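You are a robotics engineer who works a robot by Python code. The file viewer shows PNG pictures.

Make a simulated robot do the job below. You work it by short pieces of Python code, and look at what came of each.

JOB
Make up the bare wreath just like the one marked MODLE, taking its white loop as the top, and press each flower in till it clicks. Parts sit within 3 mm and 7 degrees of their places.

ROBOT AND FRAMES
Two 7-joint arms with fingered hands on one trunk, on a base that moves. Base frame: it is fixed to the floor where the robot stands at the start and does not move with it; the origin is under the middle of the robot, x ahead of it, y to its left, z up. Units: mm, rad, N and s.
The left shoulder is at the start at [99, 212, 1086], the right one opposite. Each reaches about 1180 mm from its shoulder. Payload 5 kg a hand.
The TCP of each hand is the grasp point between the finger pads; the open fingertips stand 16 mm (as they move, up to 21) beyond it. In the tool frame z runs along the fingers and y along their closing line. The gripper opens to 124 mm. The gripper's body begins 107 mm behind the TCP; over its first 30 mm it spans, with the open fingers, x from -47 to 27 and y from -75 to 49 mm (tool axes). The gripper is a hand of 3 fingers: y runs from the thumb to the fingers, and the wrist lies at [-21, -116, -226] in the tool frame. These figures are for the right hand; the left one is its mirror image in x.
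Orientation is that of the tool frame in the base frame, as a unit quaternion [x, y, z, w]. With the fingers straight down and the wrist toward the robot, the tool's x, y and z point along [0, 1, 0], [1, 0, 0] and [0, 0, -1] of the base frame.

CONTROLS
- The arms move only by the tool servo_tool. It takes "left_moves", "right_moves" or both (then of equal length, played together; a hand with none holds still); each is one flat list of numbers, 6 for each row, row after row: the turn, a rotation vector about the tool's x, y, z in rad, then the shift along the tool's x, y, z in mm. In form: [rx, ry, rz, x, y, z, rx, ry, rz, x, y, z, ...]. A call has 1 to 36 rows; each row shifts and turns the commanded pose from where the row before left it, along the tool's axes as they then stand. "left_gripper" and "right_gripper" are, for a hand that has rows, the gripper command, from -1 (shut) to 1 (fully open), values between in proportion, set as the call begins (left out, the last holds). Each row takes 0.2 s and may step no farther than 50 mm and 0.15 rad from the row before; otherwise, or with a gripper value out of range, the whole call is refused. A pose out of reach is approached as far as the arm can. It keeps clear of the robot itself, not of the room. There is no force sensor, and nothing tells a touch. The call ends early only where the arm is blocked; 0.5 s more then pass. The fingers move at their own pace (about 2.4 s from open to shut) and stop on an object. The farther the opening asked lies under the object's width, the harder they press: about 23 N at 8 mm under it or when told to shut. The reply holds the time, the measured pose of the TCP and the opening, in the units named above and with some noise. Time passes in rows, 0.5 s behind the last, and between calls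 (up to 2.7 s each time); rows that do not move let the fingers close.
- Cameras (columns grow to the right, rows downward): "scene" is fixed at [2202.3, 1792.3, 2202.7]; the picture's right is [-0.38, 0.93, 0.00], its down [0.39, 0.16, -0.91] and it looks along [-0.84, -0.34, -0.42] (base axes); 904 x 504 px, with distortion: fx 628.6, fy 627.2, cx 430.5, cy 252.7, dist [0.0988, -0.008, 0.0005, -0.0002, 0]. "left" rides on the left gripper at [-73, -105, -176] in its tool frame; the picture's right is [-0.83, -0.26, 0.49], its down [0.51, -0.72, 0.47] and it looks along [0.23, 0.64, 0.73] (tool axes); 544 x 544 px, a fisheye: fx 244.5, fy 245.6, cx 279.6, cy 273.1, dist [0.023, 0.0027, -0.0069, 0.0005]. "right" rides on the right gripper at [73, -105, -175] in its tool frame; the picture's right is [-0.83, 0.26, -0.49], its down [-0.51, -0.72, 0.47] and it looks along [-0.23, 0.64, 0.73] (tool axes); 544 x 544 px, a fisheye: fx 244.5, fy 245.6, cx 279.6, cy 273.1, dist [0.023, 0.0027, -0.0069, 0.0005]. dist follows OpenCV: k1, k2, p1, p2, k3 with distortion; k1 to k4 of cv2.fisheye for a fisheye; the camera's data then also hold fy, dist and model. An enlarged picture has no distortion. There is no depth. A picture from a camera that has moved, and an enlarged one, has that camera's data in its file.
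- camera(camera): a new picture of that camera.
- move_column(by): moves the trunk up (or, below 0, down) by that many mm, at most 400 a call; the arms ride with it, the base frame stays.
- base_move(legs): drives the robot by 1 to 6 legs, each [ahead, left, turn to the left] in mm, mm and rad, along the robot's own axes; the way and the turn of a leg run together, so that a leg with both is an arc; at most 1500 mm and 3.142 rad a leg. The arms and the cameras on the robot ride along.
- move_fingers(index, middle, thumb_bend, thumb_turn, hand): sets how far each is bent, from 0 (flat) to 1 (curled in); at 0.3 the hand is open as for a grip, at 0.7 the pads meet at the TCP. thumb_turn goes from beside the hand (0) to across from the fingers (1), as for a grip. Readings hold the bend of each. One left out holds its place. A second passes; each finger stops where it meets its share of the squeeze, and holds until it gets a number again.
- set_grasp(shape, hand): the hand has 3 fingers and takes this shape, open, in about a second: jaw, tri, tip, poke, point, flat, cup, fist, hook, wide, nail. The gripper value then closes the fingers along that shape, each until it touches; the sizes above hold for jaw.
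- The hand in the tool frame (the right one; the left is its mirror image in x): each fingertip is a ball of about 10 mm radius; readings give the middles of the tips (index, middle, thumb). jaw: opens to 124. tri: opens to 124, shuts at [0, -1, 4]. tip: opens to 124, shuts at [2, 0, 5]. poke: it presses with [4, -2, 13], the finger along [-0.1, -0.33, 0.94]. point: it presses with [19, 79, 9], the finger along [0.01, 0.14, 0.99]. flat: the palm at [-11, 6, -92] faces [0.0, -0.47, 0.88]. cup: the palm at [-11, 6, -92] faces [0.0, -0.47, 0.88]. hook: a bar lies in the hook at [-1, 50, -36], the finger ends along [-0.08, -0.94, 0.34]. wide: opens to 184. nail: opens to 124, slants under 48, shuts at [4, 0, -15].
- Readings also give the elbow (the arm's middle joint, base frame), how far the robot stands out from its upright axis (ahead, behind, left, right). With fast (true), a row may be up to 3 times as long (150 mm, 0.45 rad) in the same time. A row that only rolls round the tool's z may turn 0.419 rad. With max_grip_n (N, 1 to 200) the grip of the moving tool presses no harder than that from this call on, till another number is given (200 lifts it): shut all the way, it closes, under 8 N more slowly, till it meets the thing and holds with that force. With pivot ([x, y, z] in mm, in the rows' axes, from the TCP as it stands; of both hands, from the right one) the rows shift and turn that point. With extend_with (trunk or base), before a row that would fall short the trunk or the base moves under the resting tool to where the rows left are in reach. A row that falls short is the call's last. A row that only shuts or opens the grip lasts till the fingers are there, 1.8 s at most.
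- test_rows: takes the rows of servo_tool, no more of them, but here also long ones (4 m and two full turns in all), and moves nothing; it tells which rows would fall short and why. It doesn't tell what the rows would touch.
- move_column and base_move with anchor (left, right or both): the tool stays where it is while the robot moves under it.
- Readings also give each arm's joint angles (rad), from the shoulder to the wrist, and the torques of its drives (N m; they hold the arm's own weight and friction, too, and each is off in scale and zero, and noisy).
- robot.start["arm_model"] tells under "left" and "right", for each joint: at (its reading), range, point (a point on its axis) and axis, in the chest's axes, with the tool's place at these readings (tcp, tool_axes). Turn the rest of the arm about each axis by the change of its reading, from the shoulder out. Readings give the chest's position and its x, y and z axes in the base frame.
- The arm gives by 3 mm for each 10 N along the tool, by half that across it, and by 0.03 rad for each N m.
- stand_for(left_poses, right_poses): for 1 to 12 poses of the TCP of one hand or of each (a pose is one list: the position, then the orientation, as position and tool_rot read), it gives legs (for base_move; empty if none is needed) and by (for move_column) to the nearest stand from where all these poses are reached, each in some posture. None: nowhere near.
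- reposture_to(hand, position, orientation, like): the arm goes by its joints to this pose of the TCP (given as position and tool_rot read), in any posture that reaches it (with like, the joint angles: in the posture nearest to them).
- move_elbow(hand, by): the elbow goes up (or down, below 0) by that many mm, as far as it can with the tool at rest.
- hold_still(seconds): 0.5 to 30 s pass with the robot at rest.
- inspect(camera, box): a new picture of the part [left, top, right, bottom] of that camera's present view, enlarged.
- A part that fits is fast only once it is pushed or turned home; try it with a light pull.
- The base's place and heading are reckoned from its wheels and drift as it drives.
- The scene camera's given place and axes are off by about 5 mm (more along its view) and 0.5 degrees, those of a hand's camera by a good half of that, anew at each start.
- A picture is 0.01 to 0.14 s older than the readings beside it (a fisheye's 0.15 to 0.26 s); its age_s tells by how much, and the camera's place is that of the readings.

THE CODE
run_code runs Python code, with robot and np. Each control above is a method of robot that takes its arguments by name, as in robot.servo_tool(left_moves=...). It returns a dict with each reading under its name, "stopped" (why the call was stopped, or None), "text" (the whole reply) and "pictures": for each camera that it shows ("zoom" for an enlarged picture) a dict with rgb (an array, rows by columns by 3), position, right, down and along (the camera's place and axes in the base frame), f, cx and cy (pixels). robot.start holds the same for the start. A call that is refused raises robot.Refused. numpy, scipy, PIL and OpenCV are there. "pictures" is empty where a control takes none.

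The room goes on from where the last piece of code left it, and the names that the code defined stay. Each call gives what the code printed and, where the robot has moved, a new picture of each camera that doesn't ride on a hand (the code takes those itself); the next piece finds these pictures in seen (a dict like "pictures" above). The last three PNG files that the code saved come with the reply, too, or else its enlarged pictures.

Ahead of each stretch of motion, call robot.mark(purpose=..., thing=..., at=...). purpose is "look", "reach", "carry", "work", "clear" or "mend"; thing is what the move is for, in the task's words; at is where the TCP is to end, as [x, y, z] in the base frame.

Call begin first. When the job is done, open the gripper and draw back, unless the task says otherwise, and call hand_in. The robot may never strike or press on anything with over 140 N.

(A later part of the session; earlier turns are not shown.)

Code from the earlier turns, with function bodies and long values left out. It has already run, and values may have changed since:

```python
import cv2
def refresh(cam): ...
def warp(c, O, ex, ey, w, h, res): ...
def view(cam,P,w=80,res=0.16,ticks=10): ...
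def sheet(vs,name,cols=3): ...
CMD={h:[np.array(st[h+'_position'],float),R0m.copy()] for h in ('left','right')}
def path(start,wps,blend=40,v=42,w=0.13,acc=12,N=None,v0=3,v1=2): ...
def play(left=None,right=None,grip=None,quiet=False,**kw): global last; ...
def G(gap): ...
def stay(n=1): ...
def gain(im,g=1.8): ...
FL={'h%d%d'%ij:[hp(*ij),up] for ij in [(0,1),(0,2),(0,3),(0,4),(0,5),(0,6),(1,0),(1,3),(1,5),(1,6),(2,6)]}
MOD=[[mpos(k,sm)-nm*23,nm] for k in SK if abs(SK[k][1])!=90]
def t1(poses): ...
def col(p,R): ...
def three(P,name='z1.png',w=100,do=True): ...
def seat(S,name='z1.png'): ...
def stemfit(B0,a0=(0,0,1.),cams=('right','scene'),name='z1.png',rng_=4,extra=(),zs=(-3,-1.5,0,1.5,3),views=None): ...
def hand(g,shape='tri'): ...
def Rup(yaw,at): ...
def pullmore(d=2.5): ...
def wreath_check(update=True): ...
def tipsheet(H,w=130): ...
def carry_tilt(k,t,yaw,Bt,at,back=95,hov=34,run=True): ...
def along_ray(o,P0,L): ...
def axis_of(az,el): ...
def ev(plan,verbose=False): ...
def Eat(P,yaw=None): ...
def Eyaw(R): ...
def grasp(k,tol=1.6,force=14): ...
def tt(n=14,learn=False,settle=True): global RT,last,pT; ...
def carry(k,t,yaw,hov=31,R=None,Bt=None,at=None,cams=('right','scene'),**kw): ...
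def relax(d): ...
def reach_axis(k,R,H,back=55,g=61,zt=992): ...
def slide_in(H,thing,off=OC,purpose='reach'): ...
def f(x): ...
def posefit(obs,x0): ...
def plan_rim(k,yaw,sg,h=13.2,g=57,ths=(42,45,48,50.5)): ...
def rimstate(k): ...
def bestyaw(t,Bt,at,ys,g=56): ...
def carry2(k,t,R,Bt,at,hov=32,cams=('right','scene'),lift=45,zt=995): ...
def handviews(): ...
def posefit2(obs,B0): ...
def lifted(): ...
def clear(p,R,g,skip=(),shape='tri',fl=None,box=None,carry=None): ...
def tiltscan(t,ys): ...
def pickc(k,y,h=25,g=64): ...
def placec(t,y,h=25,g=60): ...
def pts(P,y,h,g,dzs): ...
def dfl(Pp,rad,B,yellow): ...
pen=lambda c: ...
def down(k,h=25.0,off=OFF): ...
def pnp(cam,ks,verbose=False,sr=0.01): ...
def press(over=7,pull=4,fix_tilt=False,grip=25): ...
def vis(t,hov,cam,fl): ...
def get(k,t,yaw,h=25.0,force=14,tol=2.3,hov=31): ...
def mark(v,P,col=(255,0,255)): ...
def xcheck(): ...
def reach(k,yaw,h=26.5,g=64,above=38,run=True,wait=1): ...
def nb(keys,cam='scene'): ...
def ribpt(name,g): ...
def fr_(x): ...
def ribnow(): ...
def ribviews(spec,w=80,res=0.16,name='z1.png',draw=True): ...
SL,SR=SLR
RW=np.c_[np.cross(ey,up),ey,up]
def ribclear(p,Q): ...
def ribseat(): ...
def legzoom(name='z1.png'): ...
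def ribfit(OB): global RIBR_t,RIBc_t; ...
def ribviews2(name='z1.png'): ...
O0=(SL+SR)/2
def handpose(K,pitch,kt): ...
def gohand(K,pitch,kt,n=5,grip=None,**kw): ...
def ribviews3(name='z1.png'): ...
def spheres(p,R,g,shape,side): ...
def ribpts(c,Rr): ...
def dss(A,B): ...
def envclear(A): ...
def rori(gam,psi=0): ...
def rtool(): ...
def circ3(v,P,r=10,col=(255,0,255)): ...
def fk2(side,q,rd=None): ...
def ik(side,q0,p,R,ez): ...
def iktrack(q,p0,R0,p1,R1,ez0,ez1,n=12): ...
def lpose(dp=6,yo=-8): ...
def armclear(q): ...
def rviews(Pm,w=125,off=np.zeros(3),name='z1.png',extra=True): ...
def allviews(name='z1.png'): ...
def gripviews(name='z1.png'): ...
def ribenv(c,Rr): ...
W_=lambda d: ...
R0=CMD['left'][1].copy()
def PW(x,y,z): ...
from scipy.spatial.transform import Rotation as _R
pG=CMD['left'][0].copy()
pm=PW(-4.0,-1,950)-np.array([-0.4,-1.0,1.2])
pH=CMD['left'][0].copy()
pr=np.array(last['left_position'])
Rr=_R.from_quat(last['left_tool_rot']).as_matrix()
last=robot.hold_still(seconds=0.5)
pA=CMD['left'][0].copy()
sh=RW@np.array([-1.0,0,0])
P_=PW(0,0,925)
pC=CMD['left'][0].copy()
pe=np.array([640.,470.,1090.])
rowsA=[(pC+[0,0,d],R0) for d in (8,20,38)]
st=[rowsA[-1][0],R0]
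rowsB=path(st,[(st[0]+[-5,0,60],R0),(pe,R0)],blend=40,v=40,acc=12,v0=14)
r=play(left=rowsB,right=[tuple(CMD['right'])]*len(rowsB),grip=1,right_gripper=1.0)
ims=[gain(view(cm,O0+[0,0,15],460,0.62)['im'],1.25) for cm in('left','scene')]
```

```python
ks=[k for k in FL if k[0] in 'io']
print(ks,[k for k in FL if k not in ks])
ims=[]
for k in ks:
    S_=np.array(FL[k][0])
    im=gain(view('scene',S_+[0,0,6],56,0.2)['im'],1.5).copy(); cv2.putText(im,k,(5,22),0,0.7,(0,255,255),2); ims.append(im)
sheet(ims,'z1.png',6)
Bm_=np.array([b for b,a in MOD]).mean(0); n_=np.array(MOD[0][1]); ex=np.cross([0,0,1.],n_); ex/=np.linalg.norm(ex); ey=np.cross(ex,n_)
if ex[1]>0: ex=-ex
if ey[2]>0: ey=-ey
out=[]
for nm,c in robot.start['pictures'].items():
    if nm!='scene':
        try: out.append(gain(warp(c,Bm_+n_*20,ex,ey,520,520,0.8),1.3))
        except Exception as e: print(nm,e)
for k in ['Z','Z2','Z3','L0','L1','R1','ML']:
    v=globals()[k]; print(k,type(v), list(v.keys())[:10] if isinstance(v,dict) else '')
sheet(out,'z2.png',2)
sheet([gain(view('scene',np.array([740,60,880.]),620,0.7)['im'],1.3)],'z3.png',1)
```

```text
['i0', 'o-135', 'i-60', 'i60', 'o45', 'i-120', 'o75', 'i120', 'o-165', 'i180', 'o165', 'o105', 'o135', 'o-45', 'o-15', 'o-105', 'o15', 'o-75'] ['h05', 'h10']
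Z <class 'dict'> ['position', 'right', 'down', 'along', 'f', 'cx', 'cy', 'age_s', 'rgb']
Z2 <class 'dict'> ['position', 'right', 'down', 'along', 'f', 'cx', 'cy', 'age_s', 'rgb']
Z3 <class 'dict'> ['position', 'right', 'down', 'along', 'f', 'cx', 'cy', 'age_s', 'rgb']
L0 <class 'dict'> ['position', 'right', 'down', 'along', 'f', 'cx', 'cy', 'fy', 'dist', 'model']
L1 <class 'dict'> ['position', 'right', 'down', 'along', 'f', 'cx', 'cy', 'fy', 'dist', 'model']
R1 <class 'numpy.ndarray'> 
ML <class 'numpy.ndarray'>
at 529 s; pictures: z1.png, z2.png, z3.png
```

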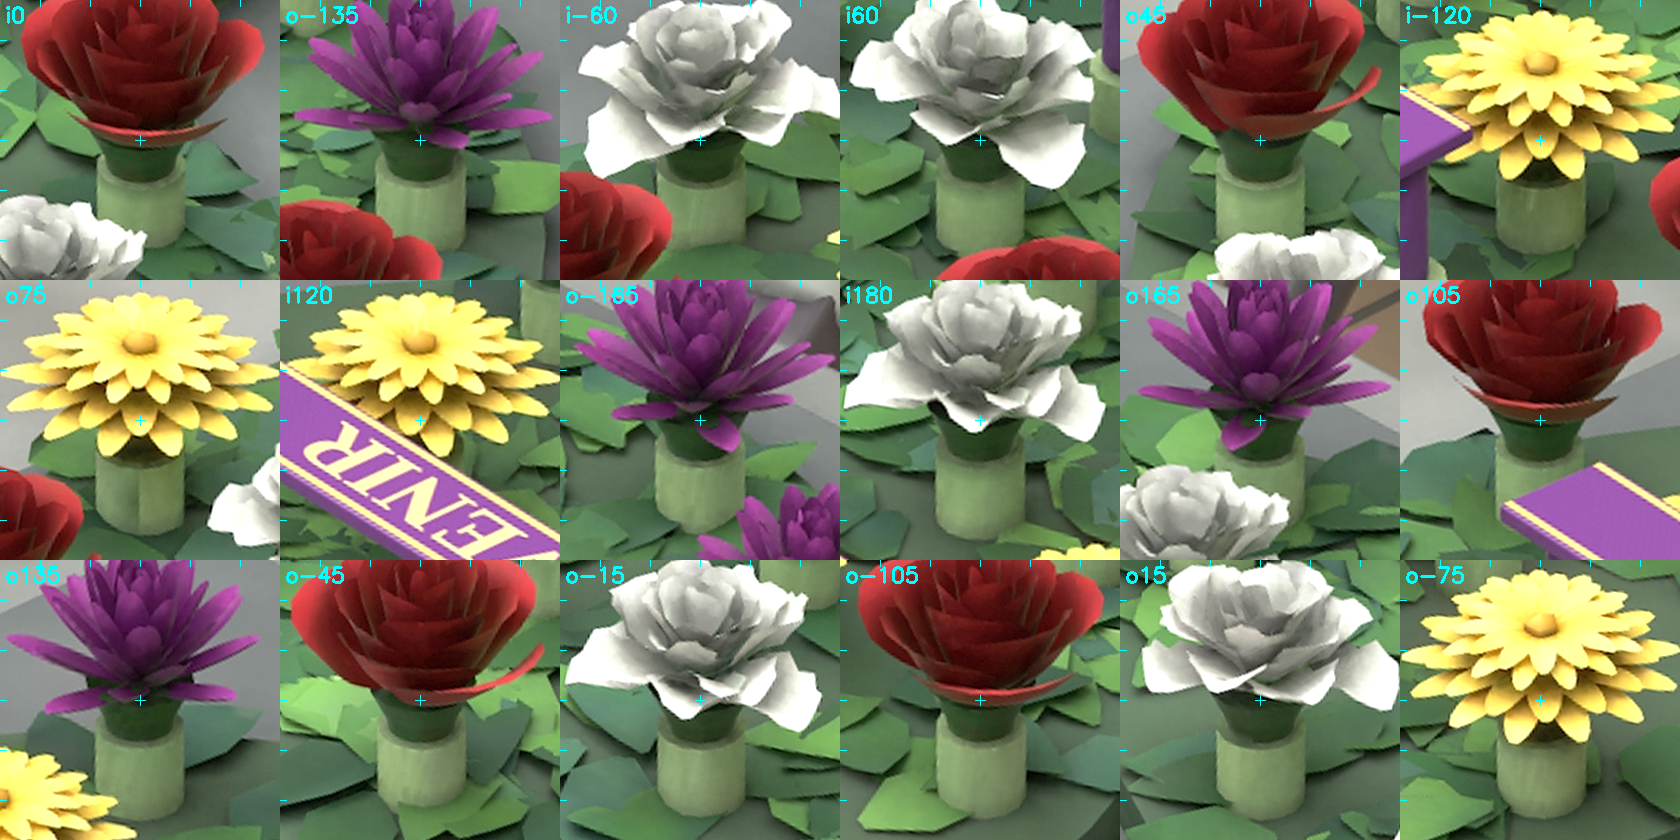

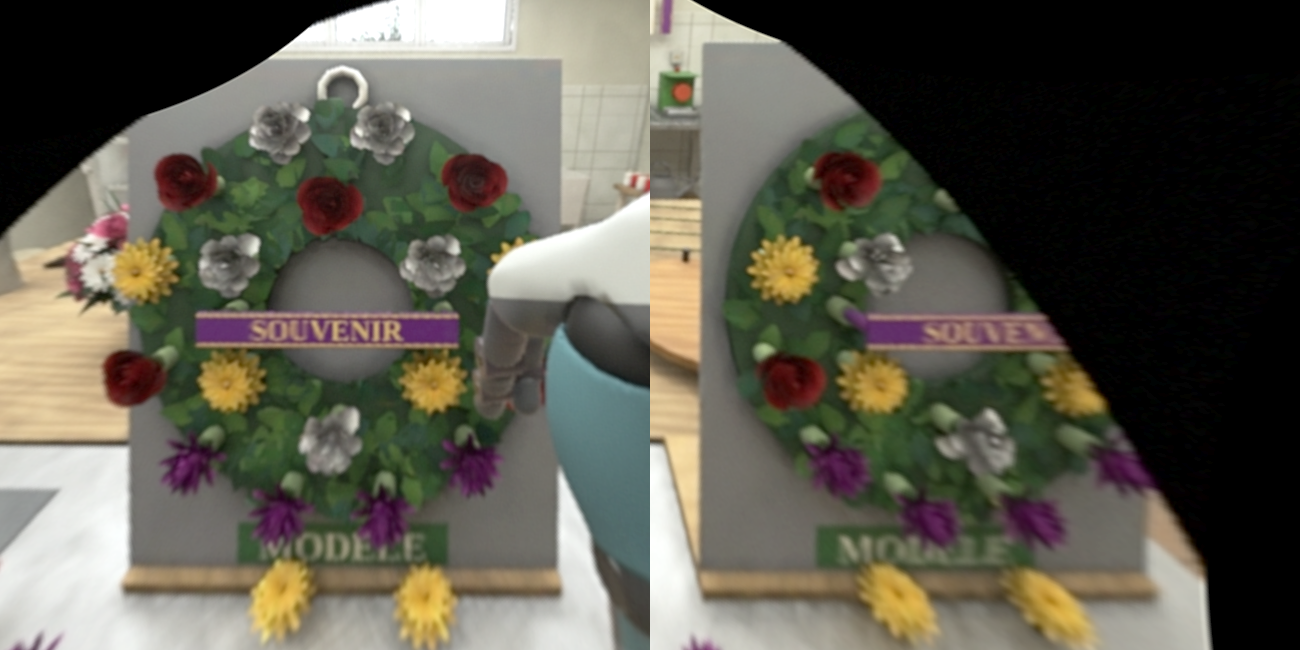

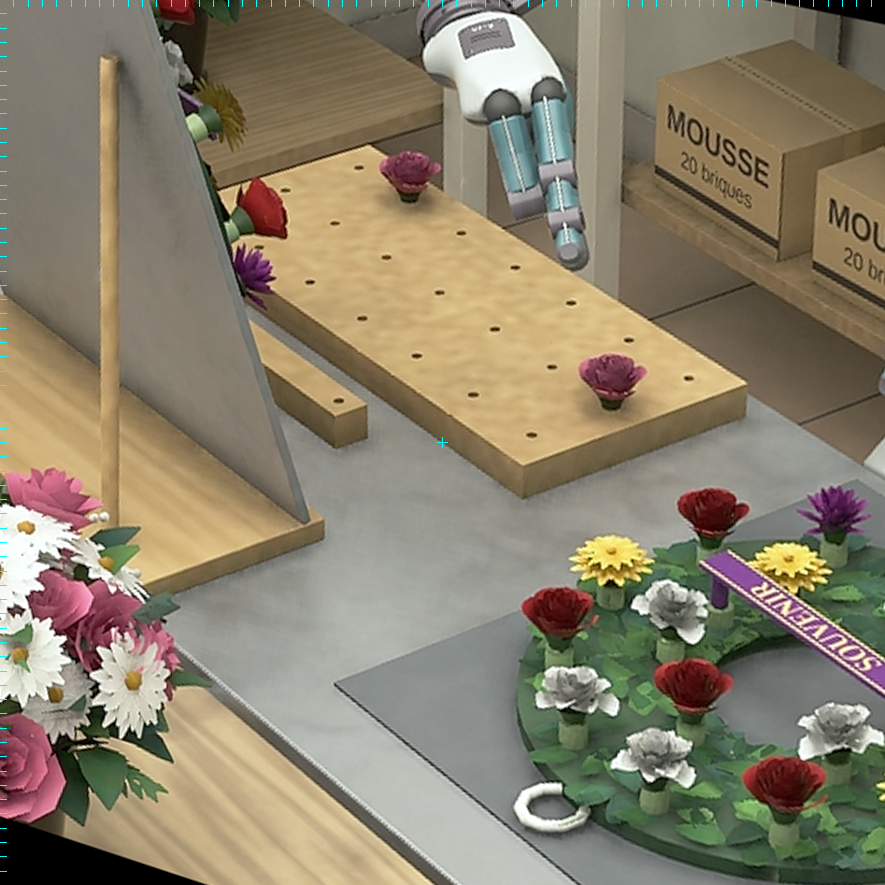

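Request:
hand_in()

```text
Handed in.
```

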